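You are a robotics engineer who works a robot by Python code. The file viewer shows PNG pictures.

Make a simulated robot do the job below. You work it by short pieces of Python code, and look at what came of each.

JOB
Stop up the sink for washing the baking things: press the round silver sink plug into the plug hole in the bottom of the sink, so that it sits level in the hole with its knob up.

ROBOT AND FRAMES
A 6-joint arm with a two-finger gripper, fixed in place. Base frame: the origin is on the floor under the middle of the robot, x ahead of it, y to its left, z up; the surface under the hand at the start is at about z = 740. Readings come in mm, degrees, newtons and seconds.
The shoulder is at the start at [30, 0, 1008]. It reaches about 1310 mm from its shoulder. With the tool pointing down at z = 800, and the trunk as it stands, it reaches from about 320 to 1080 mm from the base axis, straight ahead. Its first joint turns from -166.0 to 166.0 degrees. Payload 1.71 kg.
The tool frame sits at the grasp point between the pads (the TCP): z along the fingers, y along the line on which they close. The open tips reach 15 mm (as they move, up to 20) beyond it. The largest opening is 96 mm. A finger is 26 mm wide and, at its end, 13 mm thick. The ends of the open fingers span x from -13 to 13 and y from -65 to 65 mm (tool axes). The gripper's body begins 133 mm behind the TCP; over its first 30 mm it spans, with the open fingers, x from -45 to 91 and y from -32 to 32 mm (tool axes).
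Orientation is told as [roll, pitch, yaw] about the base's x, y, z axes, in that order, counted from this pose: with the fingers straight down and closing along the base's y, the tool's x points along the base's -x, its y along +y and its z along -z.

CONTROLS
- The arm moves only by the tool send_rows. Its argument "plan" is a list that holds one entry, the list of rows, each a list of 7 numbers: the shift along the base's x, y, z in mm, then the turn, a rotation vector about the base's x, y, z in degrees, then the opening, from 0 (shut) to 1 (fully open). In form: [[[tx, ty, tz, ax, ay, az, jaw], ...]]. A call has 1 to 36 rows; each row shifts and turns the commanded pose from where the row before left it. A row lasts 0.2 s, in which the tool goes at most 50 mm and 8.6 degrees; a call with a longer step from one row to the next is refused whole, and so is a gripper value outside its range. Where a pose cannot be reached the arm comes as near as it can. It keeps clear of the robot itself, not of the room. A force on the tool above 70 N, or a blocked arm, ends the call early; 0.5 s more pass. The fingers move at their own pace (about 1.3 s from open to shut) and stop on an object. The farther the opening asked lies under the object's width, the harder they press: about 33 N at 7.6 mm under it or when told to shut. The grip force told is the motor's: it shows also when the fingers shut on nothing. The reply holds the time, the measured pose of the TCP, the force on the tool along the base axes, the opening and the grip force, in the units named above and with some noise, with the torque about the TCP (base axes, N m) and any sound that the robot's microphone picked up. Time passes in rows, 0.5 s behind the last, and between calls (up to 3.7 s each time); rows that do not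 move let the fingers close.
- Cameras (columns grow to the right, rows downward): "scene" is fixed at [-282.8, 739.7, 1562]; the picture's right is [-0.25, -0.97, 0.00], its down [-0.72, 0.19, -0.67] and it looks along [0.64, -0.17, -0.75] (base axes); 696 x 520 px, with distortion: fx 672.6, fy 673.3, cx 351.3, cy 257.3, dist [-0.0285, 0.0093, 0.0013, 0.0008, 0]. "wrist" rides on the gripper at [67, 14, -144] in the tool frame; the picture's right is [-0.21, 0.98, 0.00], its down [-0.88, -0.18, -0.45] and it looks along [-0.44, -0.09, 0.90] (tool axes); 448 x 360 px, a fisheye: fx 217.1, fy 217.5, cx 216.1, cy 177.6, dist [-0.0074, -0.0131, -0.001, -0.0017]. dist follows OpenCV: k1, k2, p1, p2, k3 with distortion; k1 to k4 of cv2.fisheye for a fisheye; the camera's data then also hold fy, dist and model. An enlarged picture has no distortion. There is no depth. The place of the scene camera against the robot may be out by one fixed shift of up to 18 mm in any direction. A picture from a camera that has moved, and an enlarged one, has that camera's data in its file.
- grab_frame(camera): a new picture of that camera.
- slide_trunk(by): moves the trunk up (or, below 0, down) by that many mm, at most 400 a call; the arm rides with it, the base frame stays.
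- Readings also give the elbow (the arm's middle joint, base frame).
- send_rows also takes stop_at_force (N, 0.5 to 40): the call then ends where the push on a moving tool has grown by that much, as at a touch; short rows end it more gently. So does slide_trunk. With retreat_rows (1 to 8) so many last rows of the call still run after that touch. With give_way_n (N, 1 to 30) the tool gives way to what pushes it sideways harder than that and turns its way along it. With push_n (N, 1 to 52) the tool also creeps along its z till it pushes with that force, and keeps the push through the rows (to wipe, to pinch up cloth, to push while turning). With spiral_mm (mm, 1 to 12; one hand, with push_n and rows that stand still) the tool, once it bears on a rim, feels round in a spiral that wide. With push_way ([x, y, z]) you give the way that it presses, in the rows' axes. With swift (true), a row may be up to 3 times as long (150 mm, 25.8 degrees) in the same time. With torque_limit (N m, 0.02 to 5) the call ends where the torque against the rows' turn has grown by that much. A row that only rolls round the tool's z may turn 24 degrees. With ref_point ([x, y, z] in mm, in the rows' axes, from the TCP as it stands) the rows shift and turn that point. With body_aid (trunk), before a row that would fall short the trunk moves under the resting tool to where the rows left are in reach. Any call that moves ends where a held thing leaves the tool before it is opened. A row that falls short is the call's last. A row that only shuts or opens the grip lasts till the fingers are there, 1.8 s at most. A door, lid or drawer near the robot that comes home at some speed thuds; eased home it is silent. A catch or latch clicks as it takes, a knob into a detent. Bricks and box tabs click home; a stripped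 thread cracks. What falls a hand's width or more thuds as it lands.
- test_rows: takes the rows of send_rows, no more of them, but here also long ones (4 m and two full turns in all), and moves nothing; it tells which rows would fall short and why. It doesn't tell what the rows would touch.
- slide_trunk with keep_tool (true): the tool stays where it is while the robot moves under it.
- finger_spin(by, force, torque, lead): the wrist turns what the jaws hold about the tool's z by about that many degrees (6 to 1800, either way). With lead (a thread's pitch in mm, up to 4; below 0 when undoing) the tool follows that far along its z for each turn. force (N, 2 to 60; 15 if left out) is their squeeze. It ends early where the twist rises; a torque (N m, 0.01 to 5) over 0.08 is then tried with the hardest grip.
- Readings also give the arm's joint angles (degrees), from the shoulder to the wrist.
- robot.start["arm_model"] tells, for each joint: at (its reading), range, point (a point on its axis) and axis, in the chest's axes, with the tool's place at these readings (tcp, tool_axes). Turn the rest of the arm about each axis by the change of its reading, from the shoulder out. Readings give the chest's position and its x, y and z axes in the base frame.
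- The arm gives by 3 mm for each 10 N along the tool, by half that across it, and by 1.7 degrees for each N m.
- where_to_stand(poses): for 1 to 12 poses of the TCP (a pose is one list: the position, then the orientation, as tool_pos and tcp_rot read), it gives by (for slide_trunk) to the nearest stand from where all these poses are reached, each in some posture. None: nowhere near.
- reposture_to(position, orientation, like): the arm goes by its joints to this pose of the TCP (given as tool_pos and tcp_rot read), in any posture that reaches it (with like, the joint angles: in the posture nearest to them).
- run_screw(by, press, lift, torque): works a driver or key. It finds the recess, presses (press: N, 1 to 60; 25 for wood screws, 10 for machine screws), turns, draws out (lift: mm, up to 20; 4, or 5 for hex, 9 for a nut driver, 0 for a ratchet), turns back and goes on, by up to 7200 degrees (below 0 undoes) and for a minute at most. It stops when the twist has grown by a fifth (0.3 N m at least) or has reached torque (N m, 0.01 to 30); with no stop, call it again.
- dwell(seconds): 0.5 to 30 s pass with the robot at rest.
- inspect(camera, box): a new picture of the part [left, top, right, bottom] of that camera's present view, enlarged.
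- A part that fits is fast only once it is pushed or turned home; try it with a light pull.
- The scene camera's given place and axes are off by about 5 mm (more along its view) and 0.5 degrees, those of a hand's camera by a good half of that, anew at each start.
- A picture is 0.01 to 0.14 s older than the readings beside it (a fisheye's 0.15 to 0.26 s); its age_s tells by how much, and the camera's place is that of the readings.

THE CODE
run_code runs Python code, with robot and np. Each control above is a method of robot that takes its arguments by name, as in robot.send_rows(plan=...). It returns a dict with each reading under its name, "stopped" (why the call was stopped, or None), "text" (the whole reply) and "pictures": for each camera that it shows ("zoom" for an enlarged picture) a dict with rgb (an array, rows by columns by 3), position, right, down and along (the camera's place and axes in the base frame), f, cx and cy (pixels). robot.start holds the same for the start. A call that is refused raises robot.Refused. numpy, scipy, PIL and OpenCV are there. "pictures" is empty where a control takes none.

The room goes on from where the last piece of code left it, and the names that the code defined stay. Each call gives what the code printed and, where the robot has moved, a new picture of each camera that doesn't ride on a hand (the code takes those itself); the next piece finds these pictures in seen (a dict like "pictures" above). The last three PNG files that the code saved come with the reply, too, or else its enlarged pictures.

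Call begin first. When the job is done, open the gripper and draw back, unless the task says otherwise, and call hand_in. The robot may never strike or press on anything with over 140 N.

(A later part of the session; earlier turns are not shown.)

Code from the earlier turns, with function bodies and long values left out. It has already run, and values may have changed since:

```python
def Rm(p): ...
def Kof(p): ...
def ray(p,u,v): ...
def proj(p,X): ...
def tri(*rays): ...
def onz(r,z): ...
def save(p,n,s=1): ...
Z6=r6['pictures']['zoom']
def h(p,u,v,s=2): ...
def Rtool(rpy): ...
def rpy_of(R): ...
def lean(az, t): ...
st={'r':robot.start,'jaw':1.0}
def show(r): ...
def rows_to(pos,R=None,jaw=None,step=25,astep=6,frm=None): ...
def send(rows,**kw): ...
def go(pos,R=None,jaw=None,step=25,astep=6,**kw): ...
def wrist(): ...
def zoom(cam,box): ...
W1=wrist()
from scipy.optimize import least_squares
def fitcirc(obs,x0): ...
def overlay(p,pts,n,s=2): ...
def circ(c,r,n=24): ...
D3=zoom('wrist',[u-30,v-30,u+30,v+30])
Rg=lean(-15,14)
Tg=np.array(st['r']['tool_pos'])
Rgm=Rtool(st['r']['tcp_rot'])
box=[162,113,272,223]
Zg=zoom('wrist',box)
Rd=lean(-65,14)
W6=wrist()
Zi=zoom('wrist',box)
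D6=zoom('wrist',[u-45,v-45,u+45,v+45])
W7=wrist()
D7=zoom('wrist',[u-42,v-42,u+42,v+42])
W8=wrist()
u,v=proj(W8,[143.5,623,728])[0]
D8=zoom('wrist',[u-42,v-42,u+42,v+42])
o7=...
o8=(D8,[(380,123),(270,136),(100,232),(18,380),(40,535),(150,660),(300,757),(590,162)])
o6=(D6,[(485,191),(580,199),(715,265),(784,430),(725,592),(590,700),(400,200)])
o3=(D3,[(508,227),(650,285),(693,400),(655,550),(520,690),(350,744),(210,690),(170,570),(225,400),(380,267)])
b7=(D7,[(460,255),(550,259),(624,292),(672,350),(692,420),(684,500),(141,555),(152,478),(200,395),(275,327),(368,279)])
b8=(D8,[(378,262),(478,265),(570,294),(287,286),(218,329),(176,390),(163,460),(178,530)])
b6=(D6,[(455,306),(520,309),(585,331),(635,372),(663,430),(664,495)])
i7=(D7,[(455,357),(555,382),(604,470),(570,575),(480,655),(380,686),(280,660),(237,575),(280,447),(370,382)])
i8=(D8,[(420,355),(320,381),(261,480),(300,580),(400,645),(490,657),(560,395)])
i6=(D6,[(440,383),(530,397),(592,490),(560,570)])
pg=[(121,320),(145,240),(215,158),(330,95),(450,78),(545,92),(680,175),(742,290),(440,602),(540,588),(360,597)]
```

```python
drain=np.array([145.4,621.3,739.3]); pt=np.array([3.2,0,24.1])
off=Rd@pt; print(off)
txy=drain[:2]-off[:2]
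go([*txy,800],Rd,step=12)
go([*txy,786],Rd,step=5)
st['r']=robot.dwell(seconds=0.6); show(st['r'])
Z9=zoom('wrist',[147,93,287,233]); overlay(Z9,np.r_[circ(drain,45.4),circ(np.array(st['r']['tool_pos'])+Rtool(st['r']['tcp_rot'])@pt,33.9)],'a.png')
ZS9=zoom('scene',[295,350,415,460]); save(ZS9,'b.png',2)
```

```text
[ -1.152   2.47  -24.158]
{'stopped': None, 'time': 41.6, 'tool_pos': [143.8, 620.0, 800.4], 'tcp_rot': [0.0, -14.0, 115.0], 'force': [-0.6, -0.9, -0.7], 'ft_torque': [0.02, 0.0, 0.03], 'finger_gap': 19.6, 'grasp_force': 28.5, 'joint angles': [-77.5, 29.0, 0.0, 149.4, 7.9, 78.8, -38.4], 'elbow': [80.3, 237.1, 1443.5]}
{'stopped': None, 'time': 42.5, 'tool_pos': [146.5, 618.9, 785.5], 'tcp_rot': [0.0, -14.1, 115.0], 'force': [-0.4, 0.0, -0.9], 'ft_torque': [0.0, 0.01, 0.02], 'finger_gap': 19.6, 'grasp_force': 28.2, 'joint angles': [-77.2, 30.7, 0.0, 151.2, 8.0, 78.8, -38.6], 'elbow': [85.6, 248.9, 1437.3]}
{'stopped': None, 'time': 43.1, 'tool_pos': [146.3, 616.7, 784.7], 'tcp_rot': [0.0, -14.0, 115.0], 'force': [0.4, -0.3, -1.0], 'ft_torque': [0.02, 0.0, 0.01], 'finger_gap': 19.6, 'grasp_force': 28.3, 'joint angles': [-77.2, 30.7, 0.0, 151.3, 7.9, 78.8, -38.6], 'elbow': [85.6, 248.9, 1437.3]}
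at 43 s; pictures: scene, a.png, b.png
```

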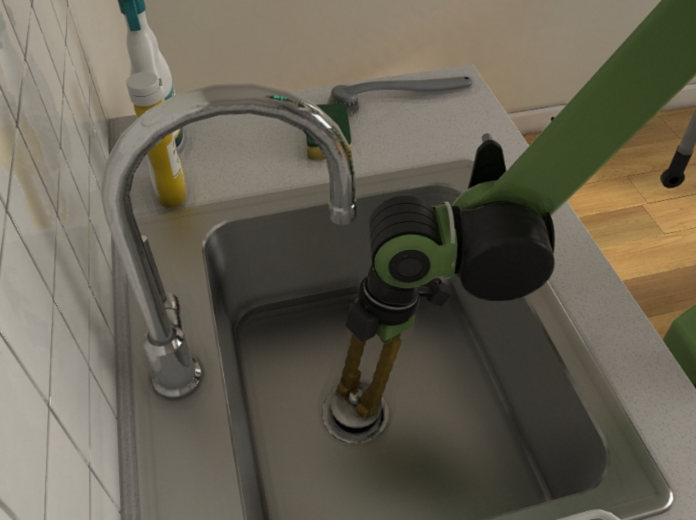

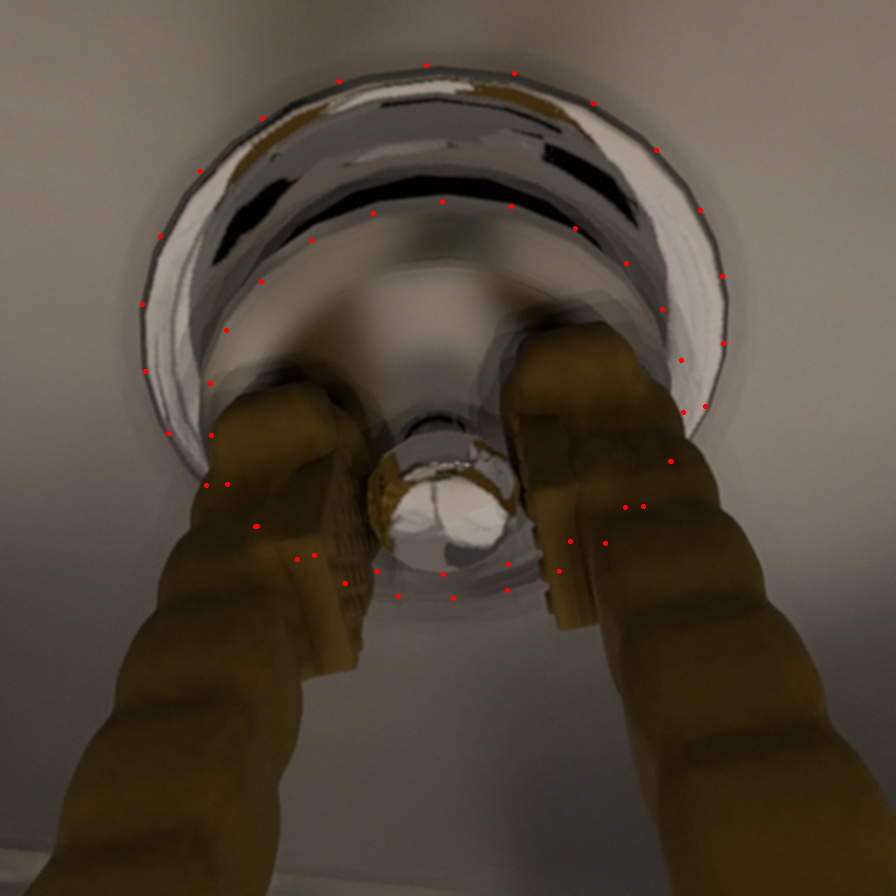

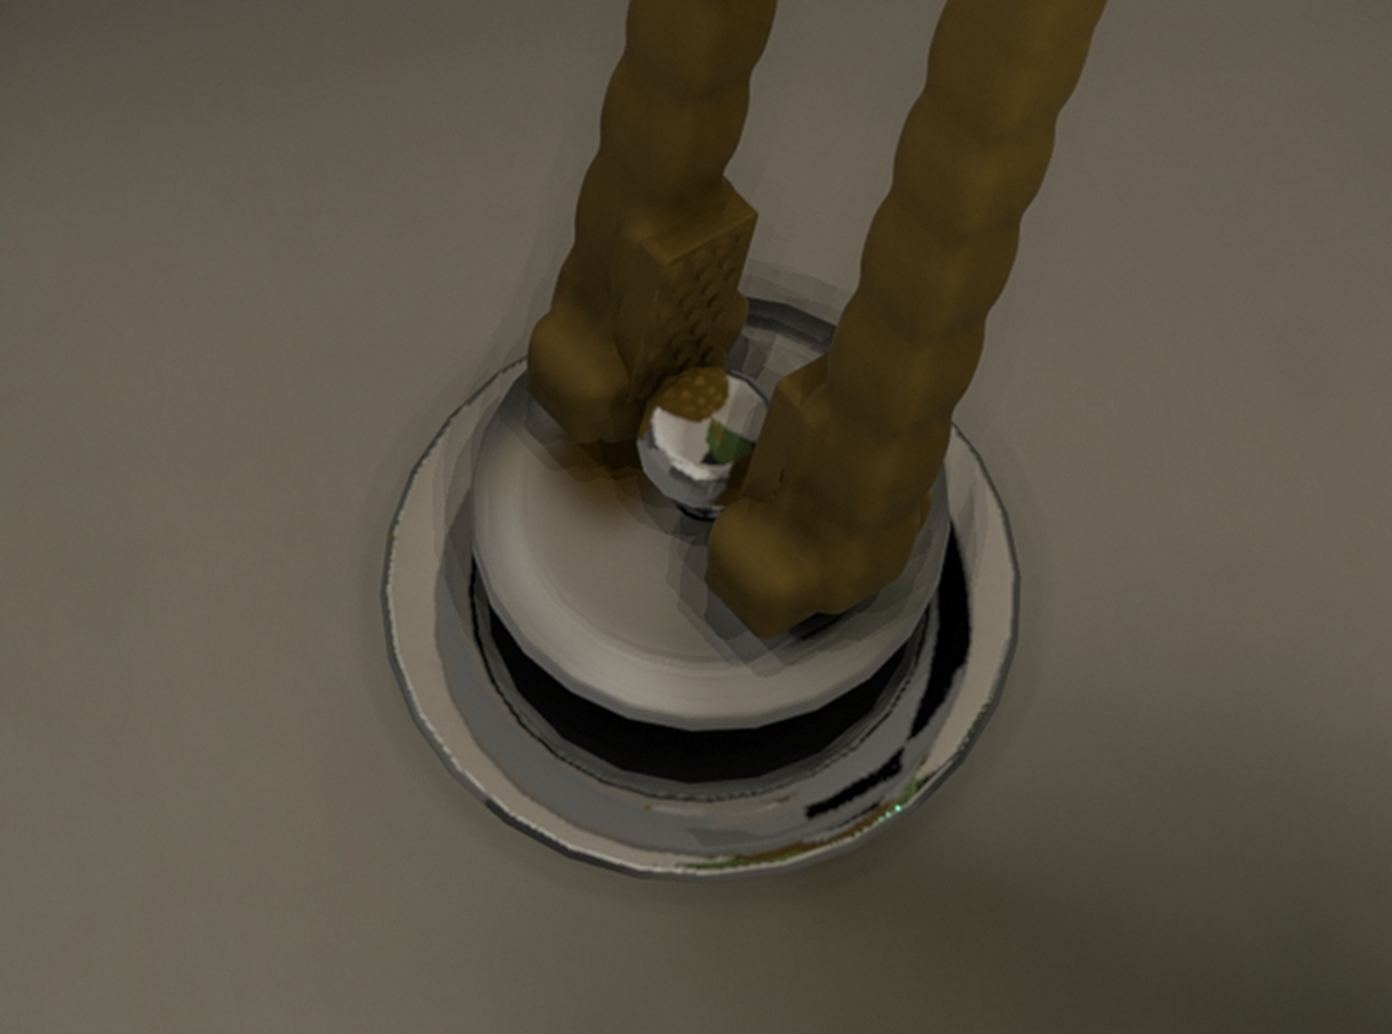

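```python
def fitz(p,pts,z):
    P=np.array([onz(h(p,*q),z) for q in pts]); s=least_squares(lambda x:np.hypot(P[:,0]-x[0],P[:,1]-x[1])-x[2],[*P[:,:2].mean(0),30]); return s.x.round(1), round(float(np.abs(s.fun).max()),1)
sd=[(381,595),(405,480),(470,400),(520,358),(760,298),(835,325),(980,458),(1020,575),(1000,698),(925,792),(790,866),(650,877),(520,830),(420,735)]
sp=[(472,510),(488,425),(490,590),(540,668),(620,716),(695,732),(770,724),(850,690),(912,630),(945,560),(948,490)]
for dz in (18,21,24):
    print(dz,fitz(ZS9,sd,748),fitz(ZS9,sp,748+dz))
wd=[(140,330),(160,235),(200,168),(265,112),(345,78),(430,66),(520,73),(600,103),(660,150),(705,215),(728,300),(720,370),(695,430),(165,430),(200,478)]
wp=[(205,370),(222,320),(258,272),(310,232),(375,205),(440,196),(510,203),(575,228),(625,265),(662,315)]
print(fitz(Z9,wd,739.3))
for z in (758,760.5,763): print(z,fitz(Z9,wp,z))
print(Z9['position'])
```

```text
18 (array([148.1, 620.4,  45.9]), 1.5) (array([148.9, 619. ,  33.9]), 0.7)
21 (array([148.1, 620.4,  45.9]), 1.5) (array([147.3, 619.5,  33.8]), 0.7)
24 (array([148.1, 620.4,  45.9]), 1.5) (array([145.6, 619.9,  33.7]), 0.7)
(array([145.4, 621.2,  45.6]), 0.4)
758 (array([145.7, 620.3,  34.4]), 0.1)
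760.5 (array([146.3, 618.7,  33.9]), 0.1)
763 (array([146.8, 617.1,  33.3]), 0.1)
[177.7 520.9 910.1]
at 43 s; pictures: none, as the robot has not moved
```

```python
send([[-0.3,1.5,-2,0,0,0,0],[0,0,-2,0,0,0,0]])
r=send([[0,0,-1,0,0,0,0]]*22,stop_at_force=4)
st['r']=robot.dwell(seconds=0.6); print(st['r']['text'])
Z10=zoom('wrist',[147,93,287,233]); save(Z10,'a.png',2)
ZS10=zoom('scene',[295,350,415,460]); save(ZS10,'b.png',2)
```

```text
{'stopped': None, 'time': 43.9, 'tool_pos': [147.5, 618.8, 781.5], 'tcp_rot': [0.0, -14.0, 115.0], 'force': [0.1, 0.6, 0.7], 'ft_torque': [0.01, 0.0, 0.02], 'finger_gap': 19.6, 'grasp_force': 28.4, 'joint angles': [-77.2, 31.3, 0.0, 151.7, 7.9, 78.8, -38.6], 'elbow': [85.3, 251.3, 1433.9]}
{'stopped': "stopped in row 15: the force on the tool changed by as much as was asked; the commanded pose now lies on the row's line, as far along as the tool got", 'time': 47.4, 'tool_pos': [147.5, 621.0, 768.6], 'tcp_rot': [0.0, -14.0, 115.0], 'force': [0.0, 0.1, 0.6], 'ft_torque': [0.0, -0.07, -0.02], 'finger_gap': 19.6, 'grasp_force': 28.1, 'joint angles': [-77.3, 32.8, 0.0, 153.3, 7.9, 78.8, -38.6], 'elbow': [88.5, 263.5, 1425.4]}
time: 48.0
tool_pos: [147.5, 621.0, 768.6]
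tcp_rot: [0.0, -14.0, 115.0]
force: [0.5, -0.7, 0.9]
mean force: [-0.05, 0.12, 0.6]
ft_torque: [0.02, -0.02, -0.01]
finger_gap: 19.6
grasp_force: 28.5
joint angles: [-77.3, 32.8, 0.0, 153.3, 7.9, 78.8, -38.6]
elbow: [88.5, 263.5, 1425.4]
trunk travel left (down, up): [-175.0, 215.0]
chest position: [15.6, 1.0, 1007.8]
chest axes: [[0.9999, 0.0, -0.0155], [0.0, 1.0, -0.0001], [0.0155, 0.0001, 0.9999]]
at 48 s; pictures: scene, a.png, b.png
```

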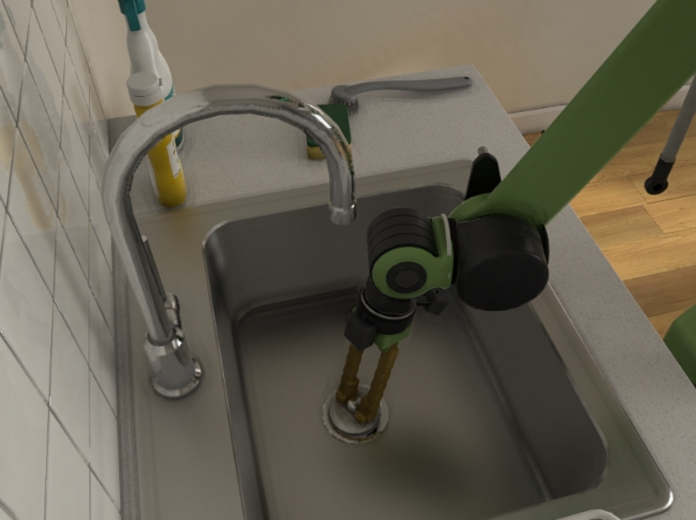

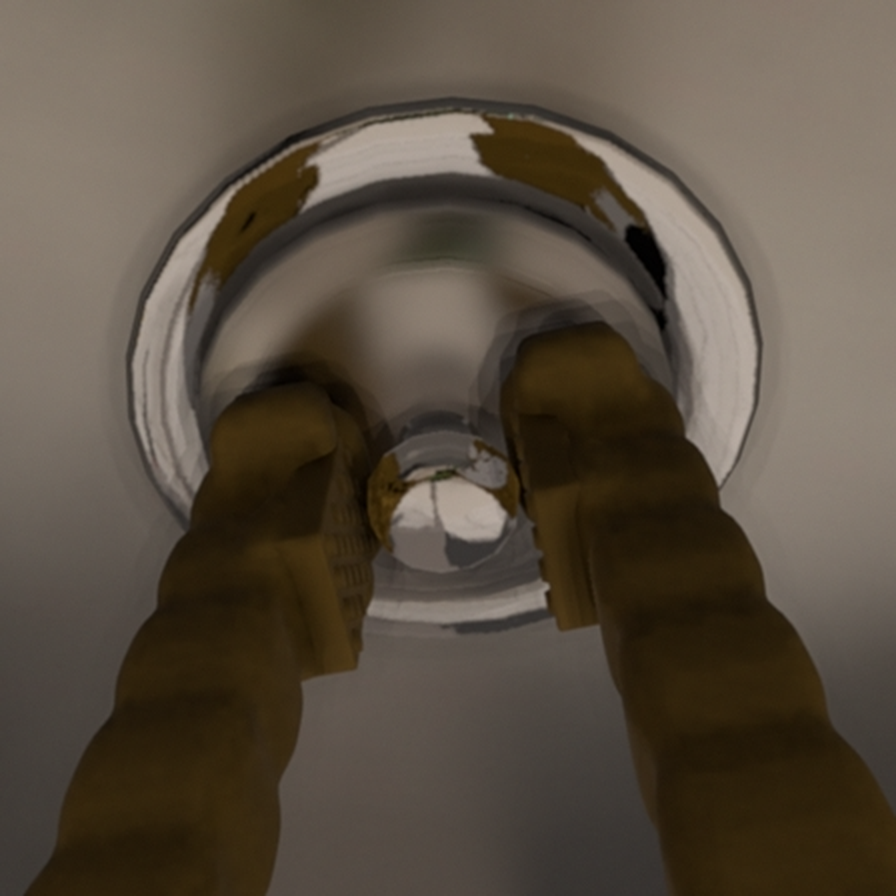

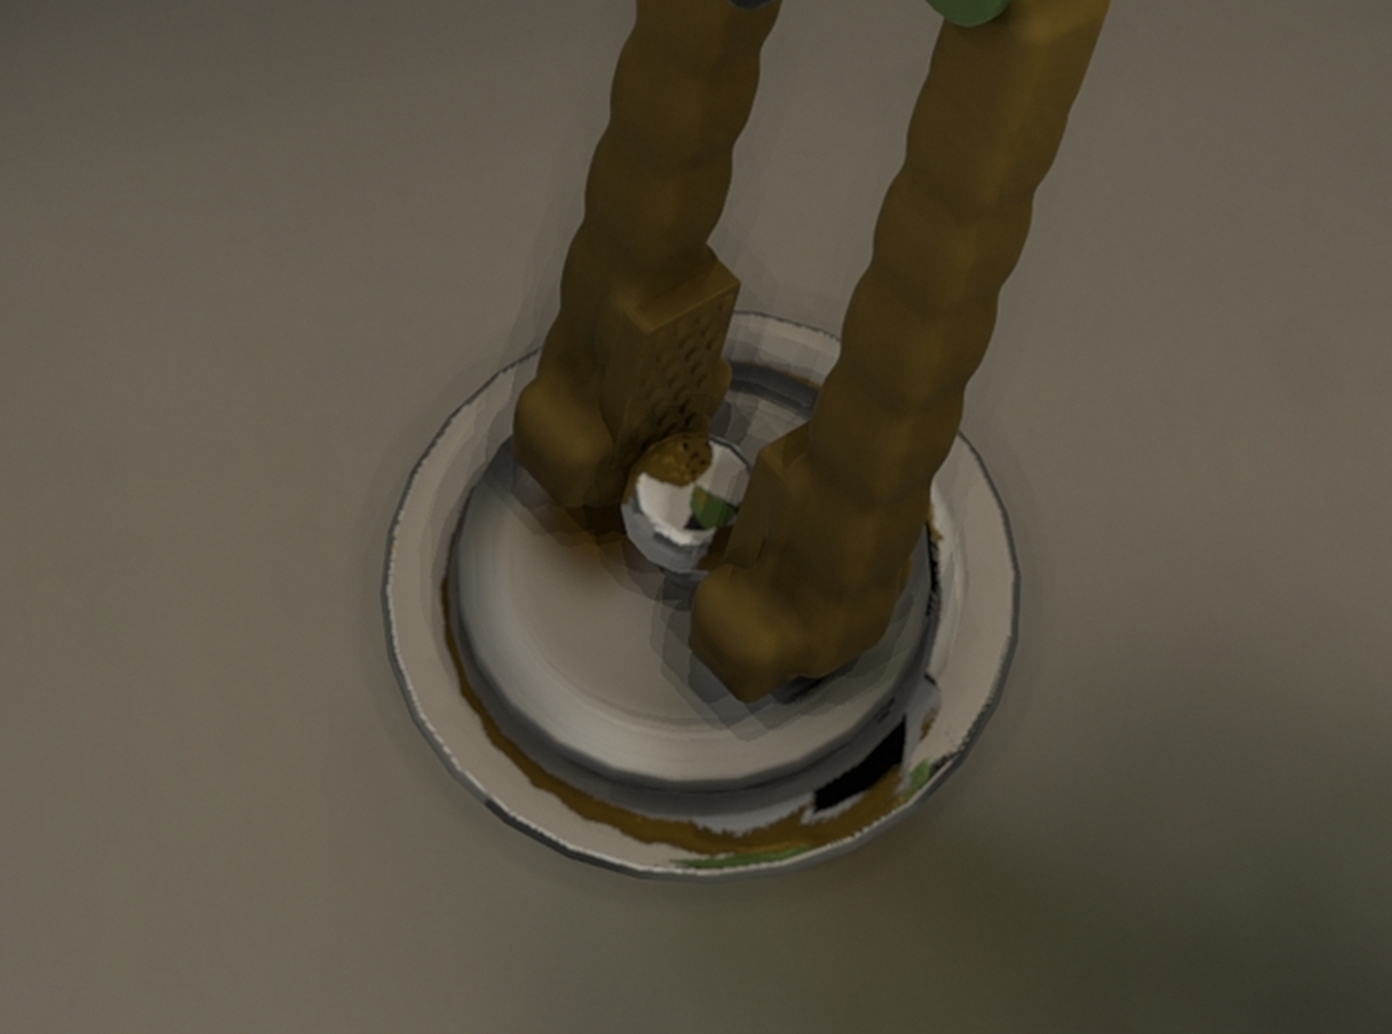

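```python
wd=[(126,380),(140,292),(175,230),(228,178),(290,138),(370,108),(455,97),(535,105),(612,132),(680,178),(730,235),(755,290),(763,350),(752,430),(722,490),(135,440),(160,495),(530,622),(450,632)]
print(fitz(Z10,wd,739.3))
for z in (742,744.4,747): print(z,fitz(Z10,wp,z))
sp=[(455,575),(468,500),(470,650),(525,725),(600,770),(680,786),(755,780),(835,745),(895,688),(928,610)]
for dz in (2,5,8): print(dz,fitz(ZS10,sd,748),fitz(ZS10,sp,748+dz))
print(robot.test_rows(plan=[[[0,0,-3,0,0,0,0]]*8])['text'])
```

```text
(array([144.8, 622. ,  45.7]), 0.6)
742 (array([145.8, 622.4,  34.1]), 0.1)
744.4 (array([146.3, 620.8,  33.5]), 0.1)
747 (array([146.8, 619.1,  33. ]), 0.1)
2 (array([148.1, 620.4,  45.9]), 1.5) (array([149.4, 621.3,  34.2]), 0.1)
5 (array([148.1, 620.4,  45.9]), 1.5) (array([147.8, 621.7,  34.1]), 0.1)
8 (array([148.1, 620.4,  45.9]), 1.5) (array([146.2, 622.2,  33.9]), 0.1)
every row is in reach
at 48 s; pictures: scene
```

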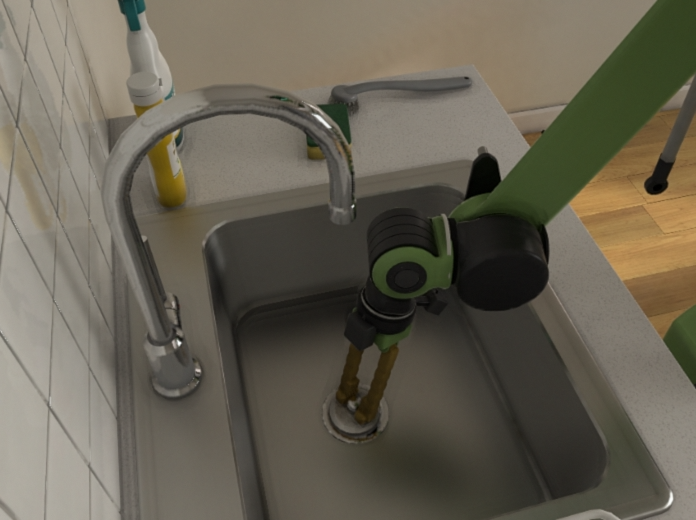

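```python
def quiet(rows,**kw):
    r=robot.send_rows(plan=[rows],**kw); st['r']=r; st['jaw']=rows[-1][6]; return r
def line(r):
    snd=[l for l in r['text'].split('\n') if any(w in l.lower() for w in ('sound','click','thud','heard','micro'))]
    print(r['tool_pos'],r['tcp_rot'],r.get('mean force',r['force']),r['ft_torque'],r['finger_gap'],r['stopped'],snd)
Z0=[0,0,0,0,0,0,0]
line(quiet([[-0.9,-0.7,0,0,0,0,0],Z0,Z0,Z0]))
for i in range(9):
    r=quiet([[0,0,-1,0,0,0,0],Z0,Z0,Z0]); line(r)
    if r.get('mean force',r['force'])[2]>20: break
Z11=zoom('wrist',[147,93,287,233]); save(Z11,'a.png',2)
ZS11=zoom('scene',[295,350,415,460]); save(ZS11,'b.png',2)
```

```text
[147.2, 617.7, 768.9] [0.0, -14.0, 115.0] [-0.17, 0.09, -0.6] [-0.03, 0.0, 0.02] 19.6 None []
[147.0, 617.3, 768.4] [-0.1, -14.1, 115.0] [0.59, 1.68, 3.08] [0.05, 0.0, -0.01] 19.6 None []
[147.1, 617.3, 768.4] [-0.1, -14.1, 115.0] [-0.14, -0.02, 4.55] [0.0, -0.02, 0.02] 19.6 None []
[146.9, 617.3, 768.4] [-0.1, -14.1, 115.0] [2.04, 0.01, 7.77] [0.07, 0.01, 0.03] 19.6 None []
[146.9, 617.2, 768.4] [0.1, -14.2, 115.0] [-0.38, 1.08, 10.3] [0.04, 0.02, 0.03] 19.6 None []
[146.3, 618.6, 768.2] [0.1, -14.2, 115.0] [-0.24, 1.24, 13.93] [0.11, 0.02, 0.02] 19.6 None []
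[146.3, 618.5, 768.2] [0.0, -14.4, 115.0] [-0.41, 1.46, 16.69] [0.07, 0.04, 0.01] 19.6 None []
[146.3, 618.4, 768.2] [0.0, -14.4, 115.0] [-0.25, 2.56, 19.98] [0.13, 0.0, 0.04] 19.6 None []
[146.3, 618.2, 768.0] [0.1, -14.5, 115.0] [-0.37, 2.63, 22.66] [0.17, 0.06, 0.03] 19.6 None []
at 56 s; pictures: scene, a.png, b.png
```

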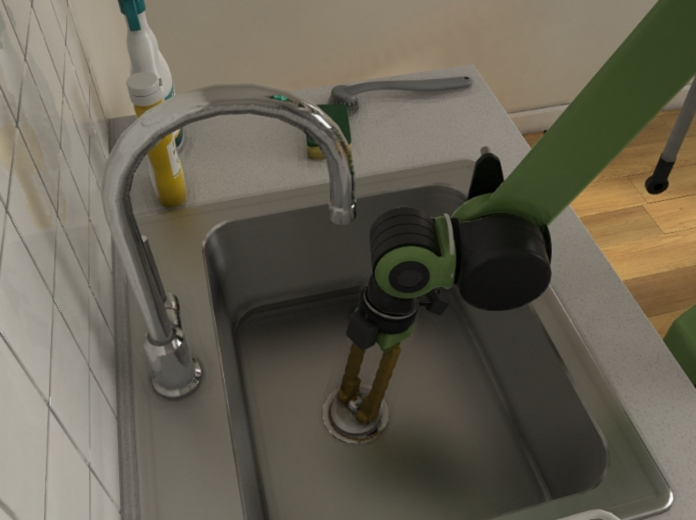

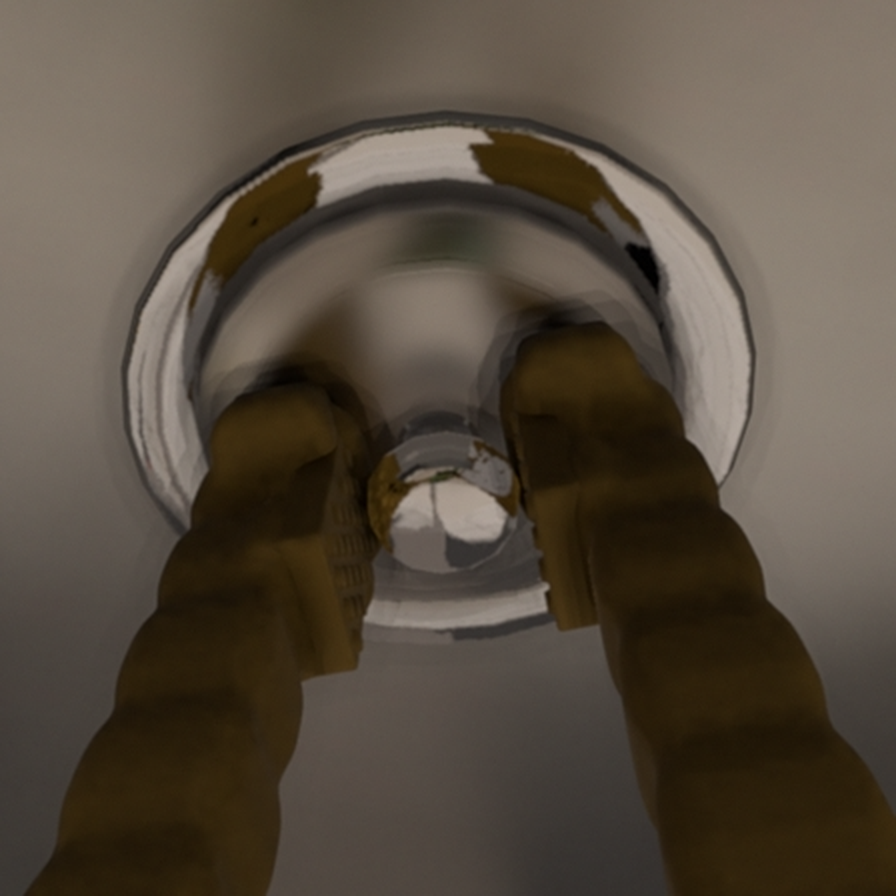

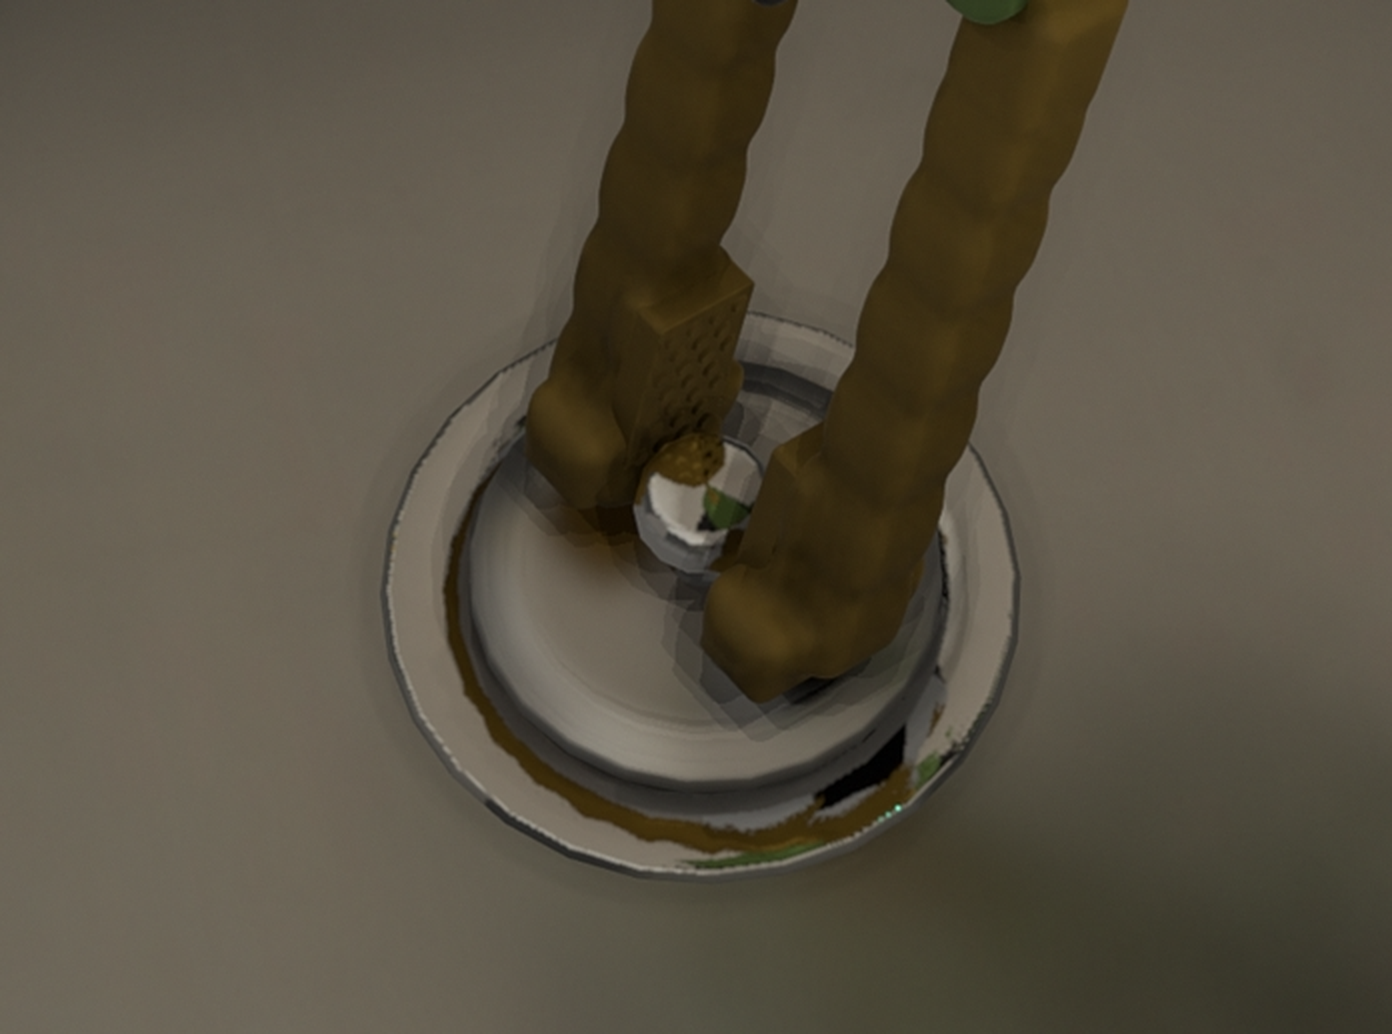

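```python
for i in range(11):
    r=quiet([[0,0,1,0,0,0,0],Z0,Z0,Z0]); line(r)
    if r.get('mean force',r['force'])[2]<-4 or r['tool_pos'][2]>770: break
ZS12=zoom('scene',[305,365,405,455]); save(ZS12,'b.png',2)
```

```text
[146.2, 617.4, 767.9] [0.1, -14.5, 115.0] [-0.66, 2.29, 19.9] [0.17, 0.07, -0.01] 19.6 None []
[146.2, 617.5, 768.0] [0.1, -14.4, 115.0] [-1.06, -1.4, 16.03] [0.12, 0.06, -0.01] 19.6 None []
[146.3, 617.6, 768.0] [0.1, -14.4, 115.0] [-1.36, -1.89, 13.0] [0.1, 0.06, 0.01] 19.6 None []
[146.3, 617.5, 768.0] [0.1, -14.4, 115.0] [-0.2, 1.14, 10.17] [0.08, 0.03, 0.02] 19.6 None []
[146.3, 617.5, 768.0] [0.1, -14.1, 115.0] [-0.39, 0.5, 7.1] [0.05, 0.01, -0.01] 19.6 None []
[146.3, 617.5, 768.1] [0.1, -14.1, 115.0] [-0.38, -0.25, 4.01] [0.05, 0.02, 0.0] 19.6 None []
[146.6, 618.5, 767.6] [0.1, -14.0, 115.0] [0.35, -0.53, 1.06] [-0.01, 0.01, 0.04] 19.6 None []
[146.6, 618.8, 768.1] [0.0, -14.0, 115.0] [-0.15, -0.11, -0.33] [-0.02, 0.03, -0.02] 19.6 None []
[146.1, 617.7, 769.1] [0.0, -14.0, 115.0] [0.1, 0.18, -0.1] [0.03, 0.01, -0.03] 19.6 None []
[145.4, 618.0, 771.4] [0.0, -14.0, 115.0] [0.07, 0.18, 0.07] [0.01, -0.01, 0.02] 19.6 None []
at 65 s; pictures: scene, b.png
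```

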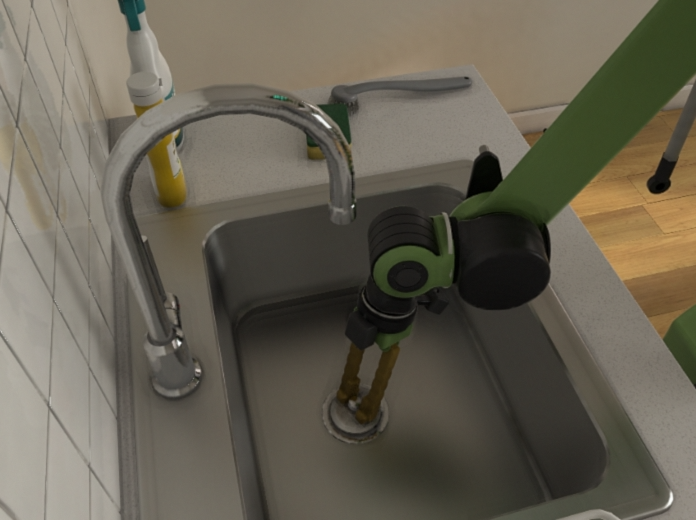

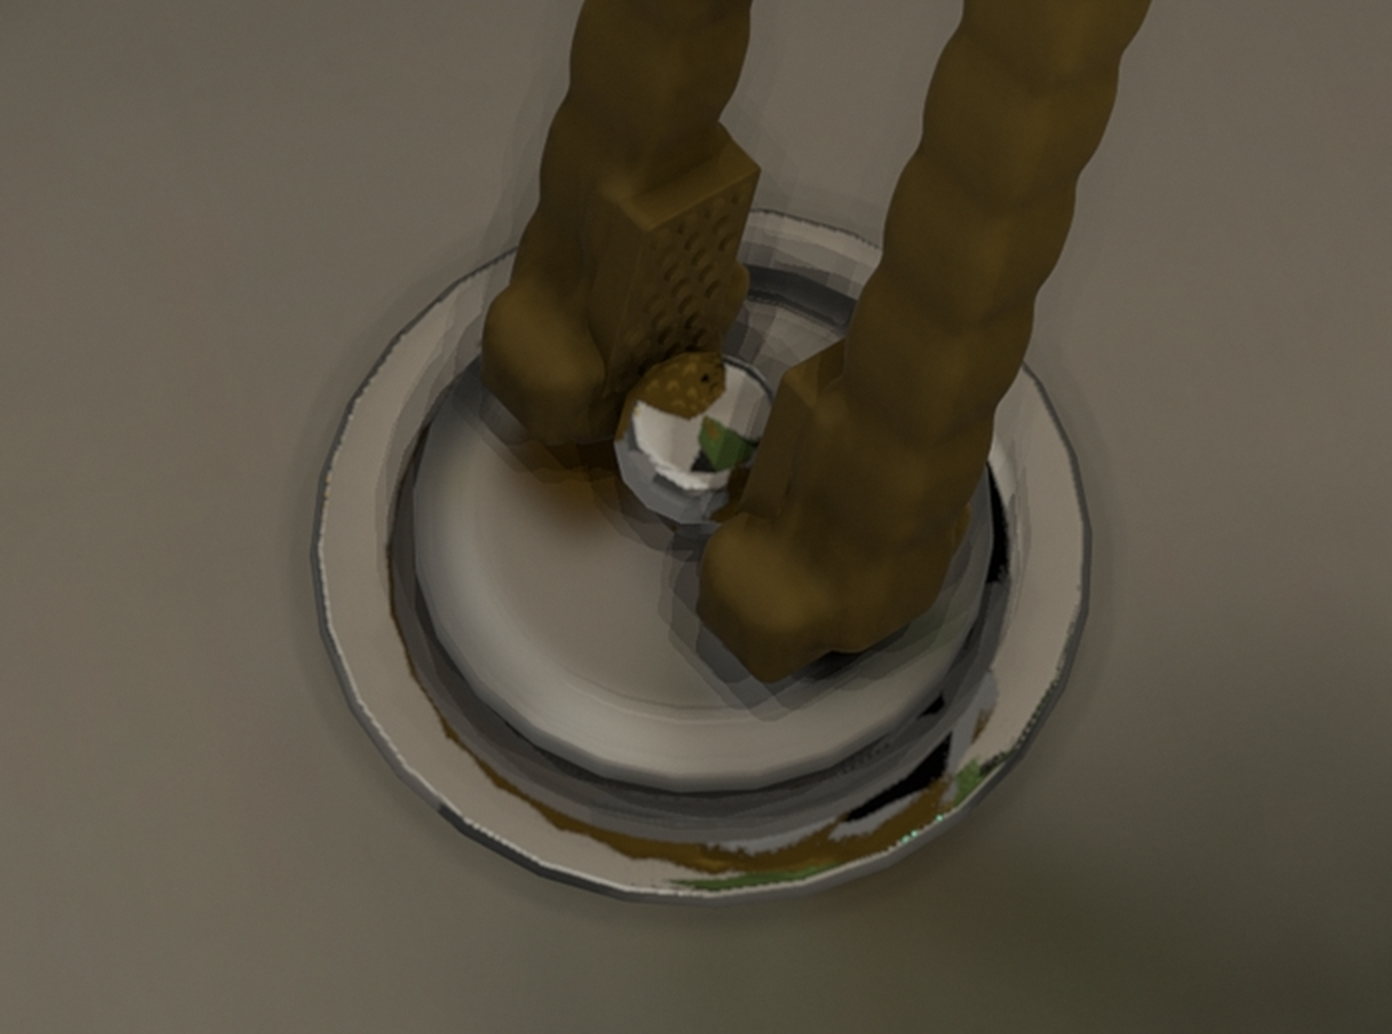

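```python
def touch(x,y,z0=779,n=16):
    line(quiet(rows_to([x,y,z0],Rd,step=10)+[Z0]))
    r=quiet([[0,0,-1,0,0,0,0]]*n,stop_at_force=3); line(r)
    r=quiet([[0,0,-1,0,0,0,0],Z0,Z0]); line(r)
    line(quiet([[0,0,5,0,0,0,0]]*3))
line(quiet([[0,0,5,0,0,0,0]]*2))
print('flange'); touch(166,619)
print('floor'); touch(240,619)
ZS13=zoom('scene',[295,330,415,450]); save(ZS13,'b.png',2)
```

```text
[147.2, 617.0, 781.7] [0.0, -14.0, 115.0] [-0.4, 0.2, -0.6] [0.02, -0.01, -0.03] 19.6 None []
flange
[164.8, 620.0, 777.3] [0.0, -14.1, 115.0] [0.8, 0.5, -0.8] [0.02, -0.01, -0.02] 19.6 None []
[164.2, 619.6, 769.1] [0.0, -14.0, 115.0] [0.2, 0.8, -1.1] [0.0, 0.02, -0.02] 19.6 stopped in row 12: the force on the tool changed by as much as was asked; the commanded pose now lies on the row's line, as far along as the tool got []
[164.2, 619.7, 768.8] [0.0, -14.1, 115.0] [-0.16, -0.44, 0.98] [0.03, 0.01, 0.01] 19.6 None []
[165.1, 619.8, 781.1] [0.0, -14.0, 115.0] [0.3, 0.3, -0.9] [0.02, -0.02, -0.02] 19.6 None []
floor
[241.5, 618.9, 779.7] [-0.1, -13.8, 115.0] [0.3, 0.5, 0.4] [0.01, -0.01, 0.05] 19.6 None []
[239.8, 620.2, 768.0] [-0.1, -13.8, 115.0] [0.7, 0.0, 0.5] [0.02, -0.01, -0.02] 19.6 stopped in row 13: the force on the tool changed by as much as was asked; the commanded pose now lies on the row's line, as far along as the tool got []
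[240.4, 619.1, 768.4] [0.0, -13.8, 115.0] [-0.51, 0.24, 1.28] [0.0, 0.02, -0.02] 19.6 None []
[241.2, 619.7, 783.5] [-0.1, -13.8, 115.0] [0.2, 0.1, -0.8] [0.03, 0.01, 0.01] 19.6 None []
at 79 s; pictures: scene, b.png
```

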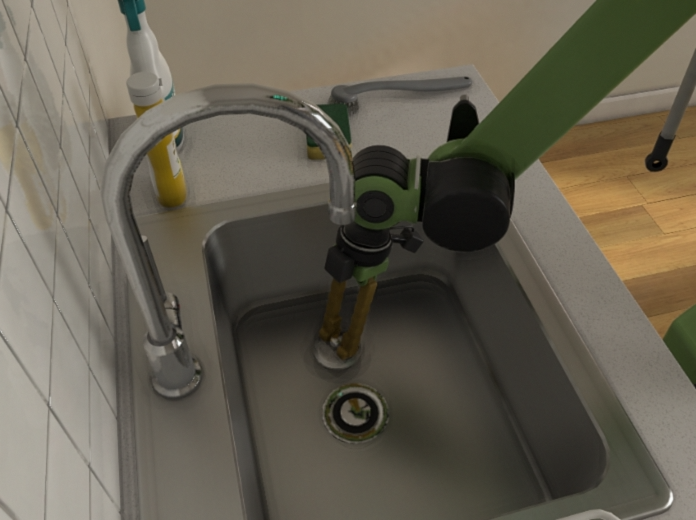

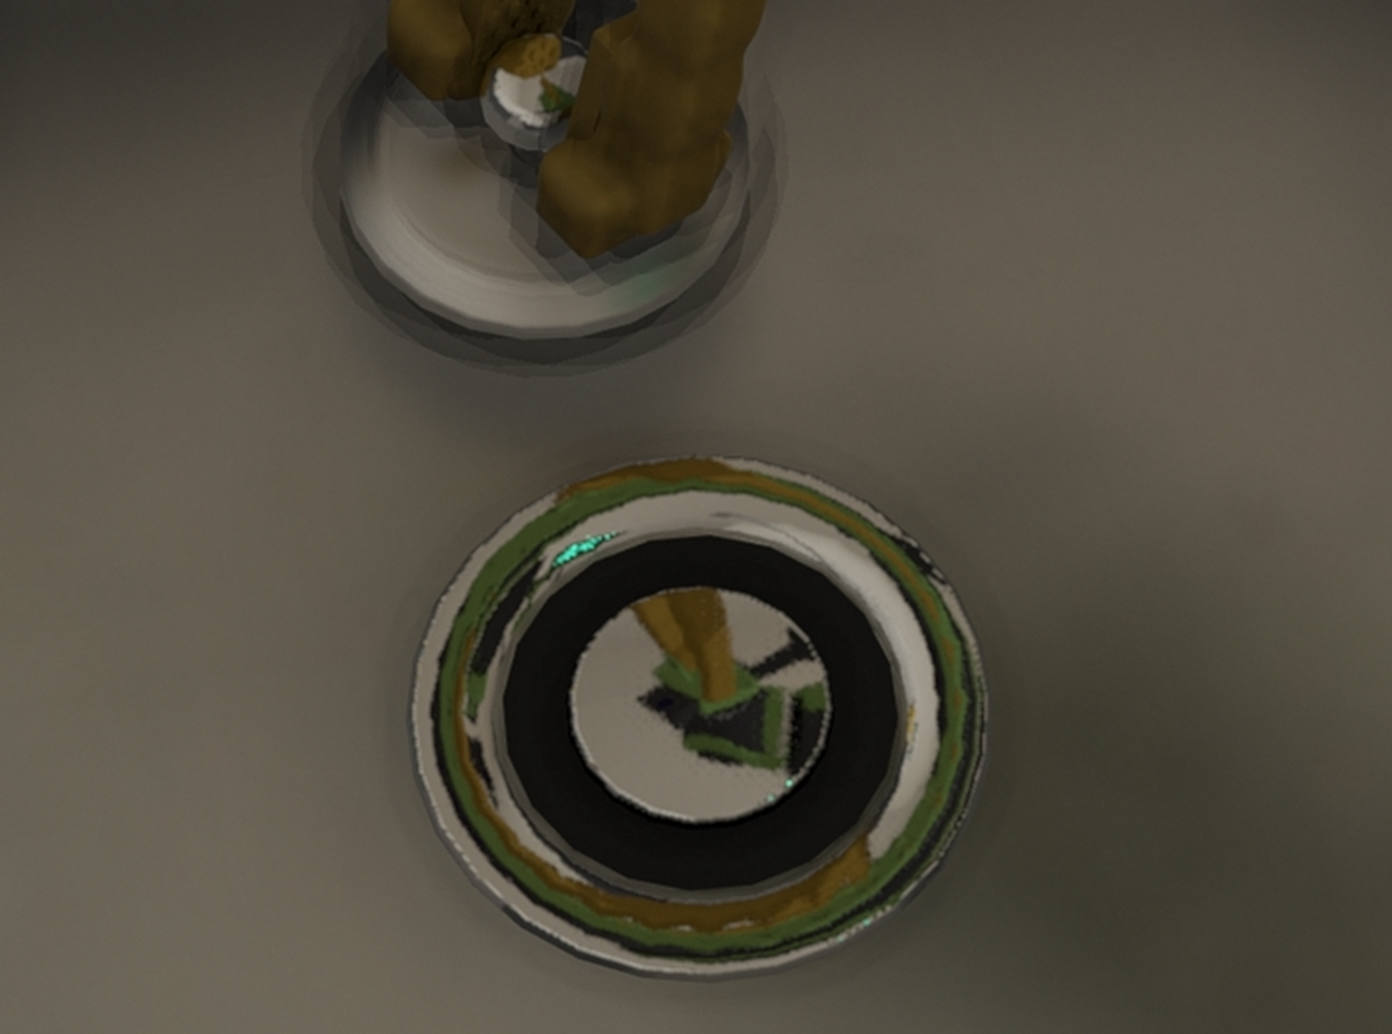

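```python
line(quiet(rows_to([146.4,618.6,780],Rd,step=12)+[Z0,Z0]))
line(quiet([[0,0,-1,0,0,0,0]]*16,stop_at_force=3))
ZS14=zoom('scene',[305,365,405,455]); save(ZS14,'a.png',2)
r=quiet([Z0]*5,push_n=25,spiral_mm=5,push_way=[0,0,-1]); print(r['text'])
ZS15=zoom('scene',[305,365,405,455]); save(ZS15,'b.png',2)
Z15=zoom('wrist',[147,93,287,233]); save(Z15,'c.png',2)
```

```text
[145.5, 619.0, 780.6] [0.2, -14.1, 115.0] [-0.2, 0.01, -0.69] [0.02, 0.0, 0.02] 19.6 None []
[145.2, 619.7, 768.2] [0.2, -14.1, 115.0] [-0.1, -0.4, -0.5] [0.01, -0.01, 0.01] 19.6 stopped in row 13: the force on the tool changed by as much as was asked; the commanded pose now lies on the row's line, as far along as the tool got []
time: 100.8
tool_pos: [148.5, 625.5, 768.3]
tcp_rot: [0.2, -14.2, 115.0]
force: [-2.4, 2.3, 10.4]
mean force: [-0.23, 0.03, 7.58]
ft_torque: [0.04, 0.02, 0.07]
finger_gap: 19.6
grasp_force: 27.5
joint angles: [-77.1, 33.3, 0.0, 153.0, 8.2, 78.7, -38.8]
elbow: [90.1, 267.4, 1423.0]
joints allow a turn about the tool's z of: [210.0, -130.0]
the tool went since the first touch: [2.4, 5.2, -0.3]
trunk travel left (down, up): [-175.0, 215.0]
chest position: [15.7, -0.1, 1007.7]
chest axes: [[0.9999, 0.0, -0.0152], [0.0, 1.0, 0.0001], [0.0152, -0.0001, 0.9999]]
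at 101 s; pictures: scene, a.png, b.png, c.png
```

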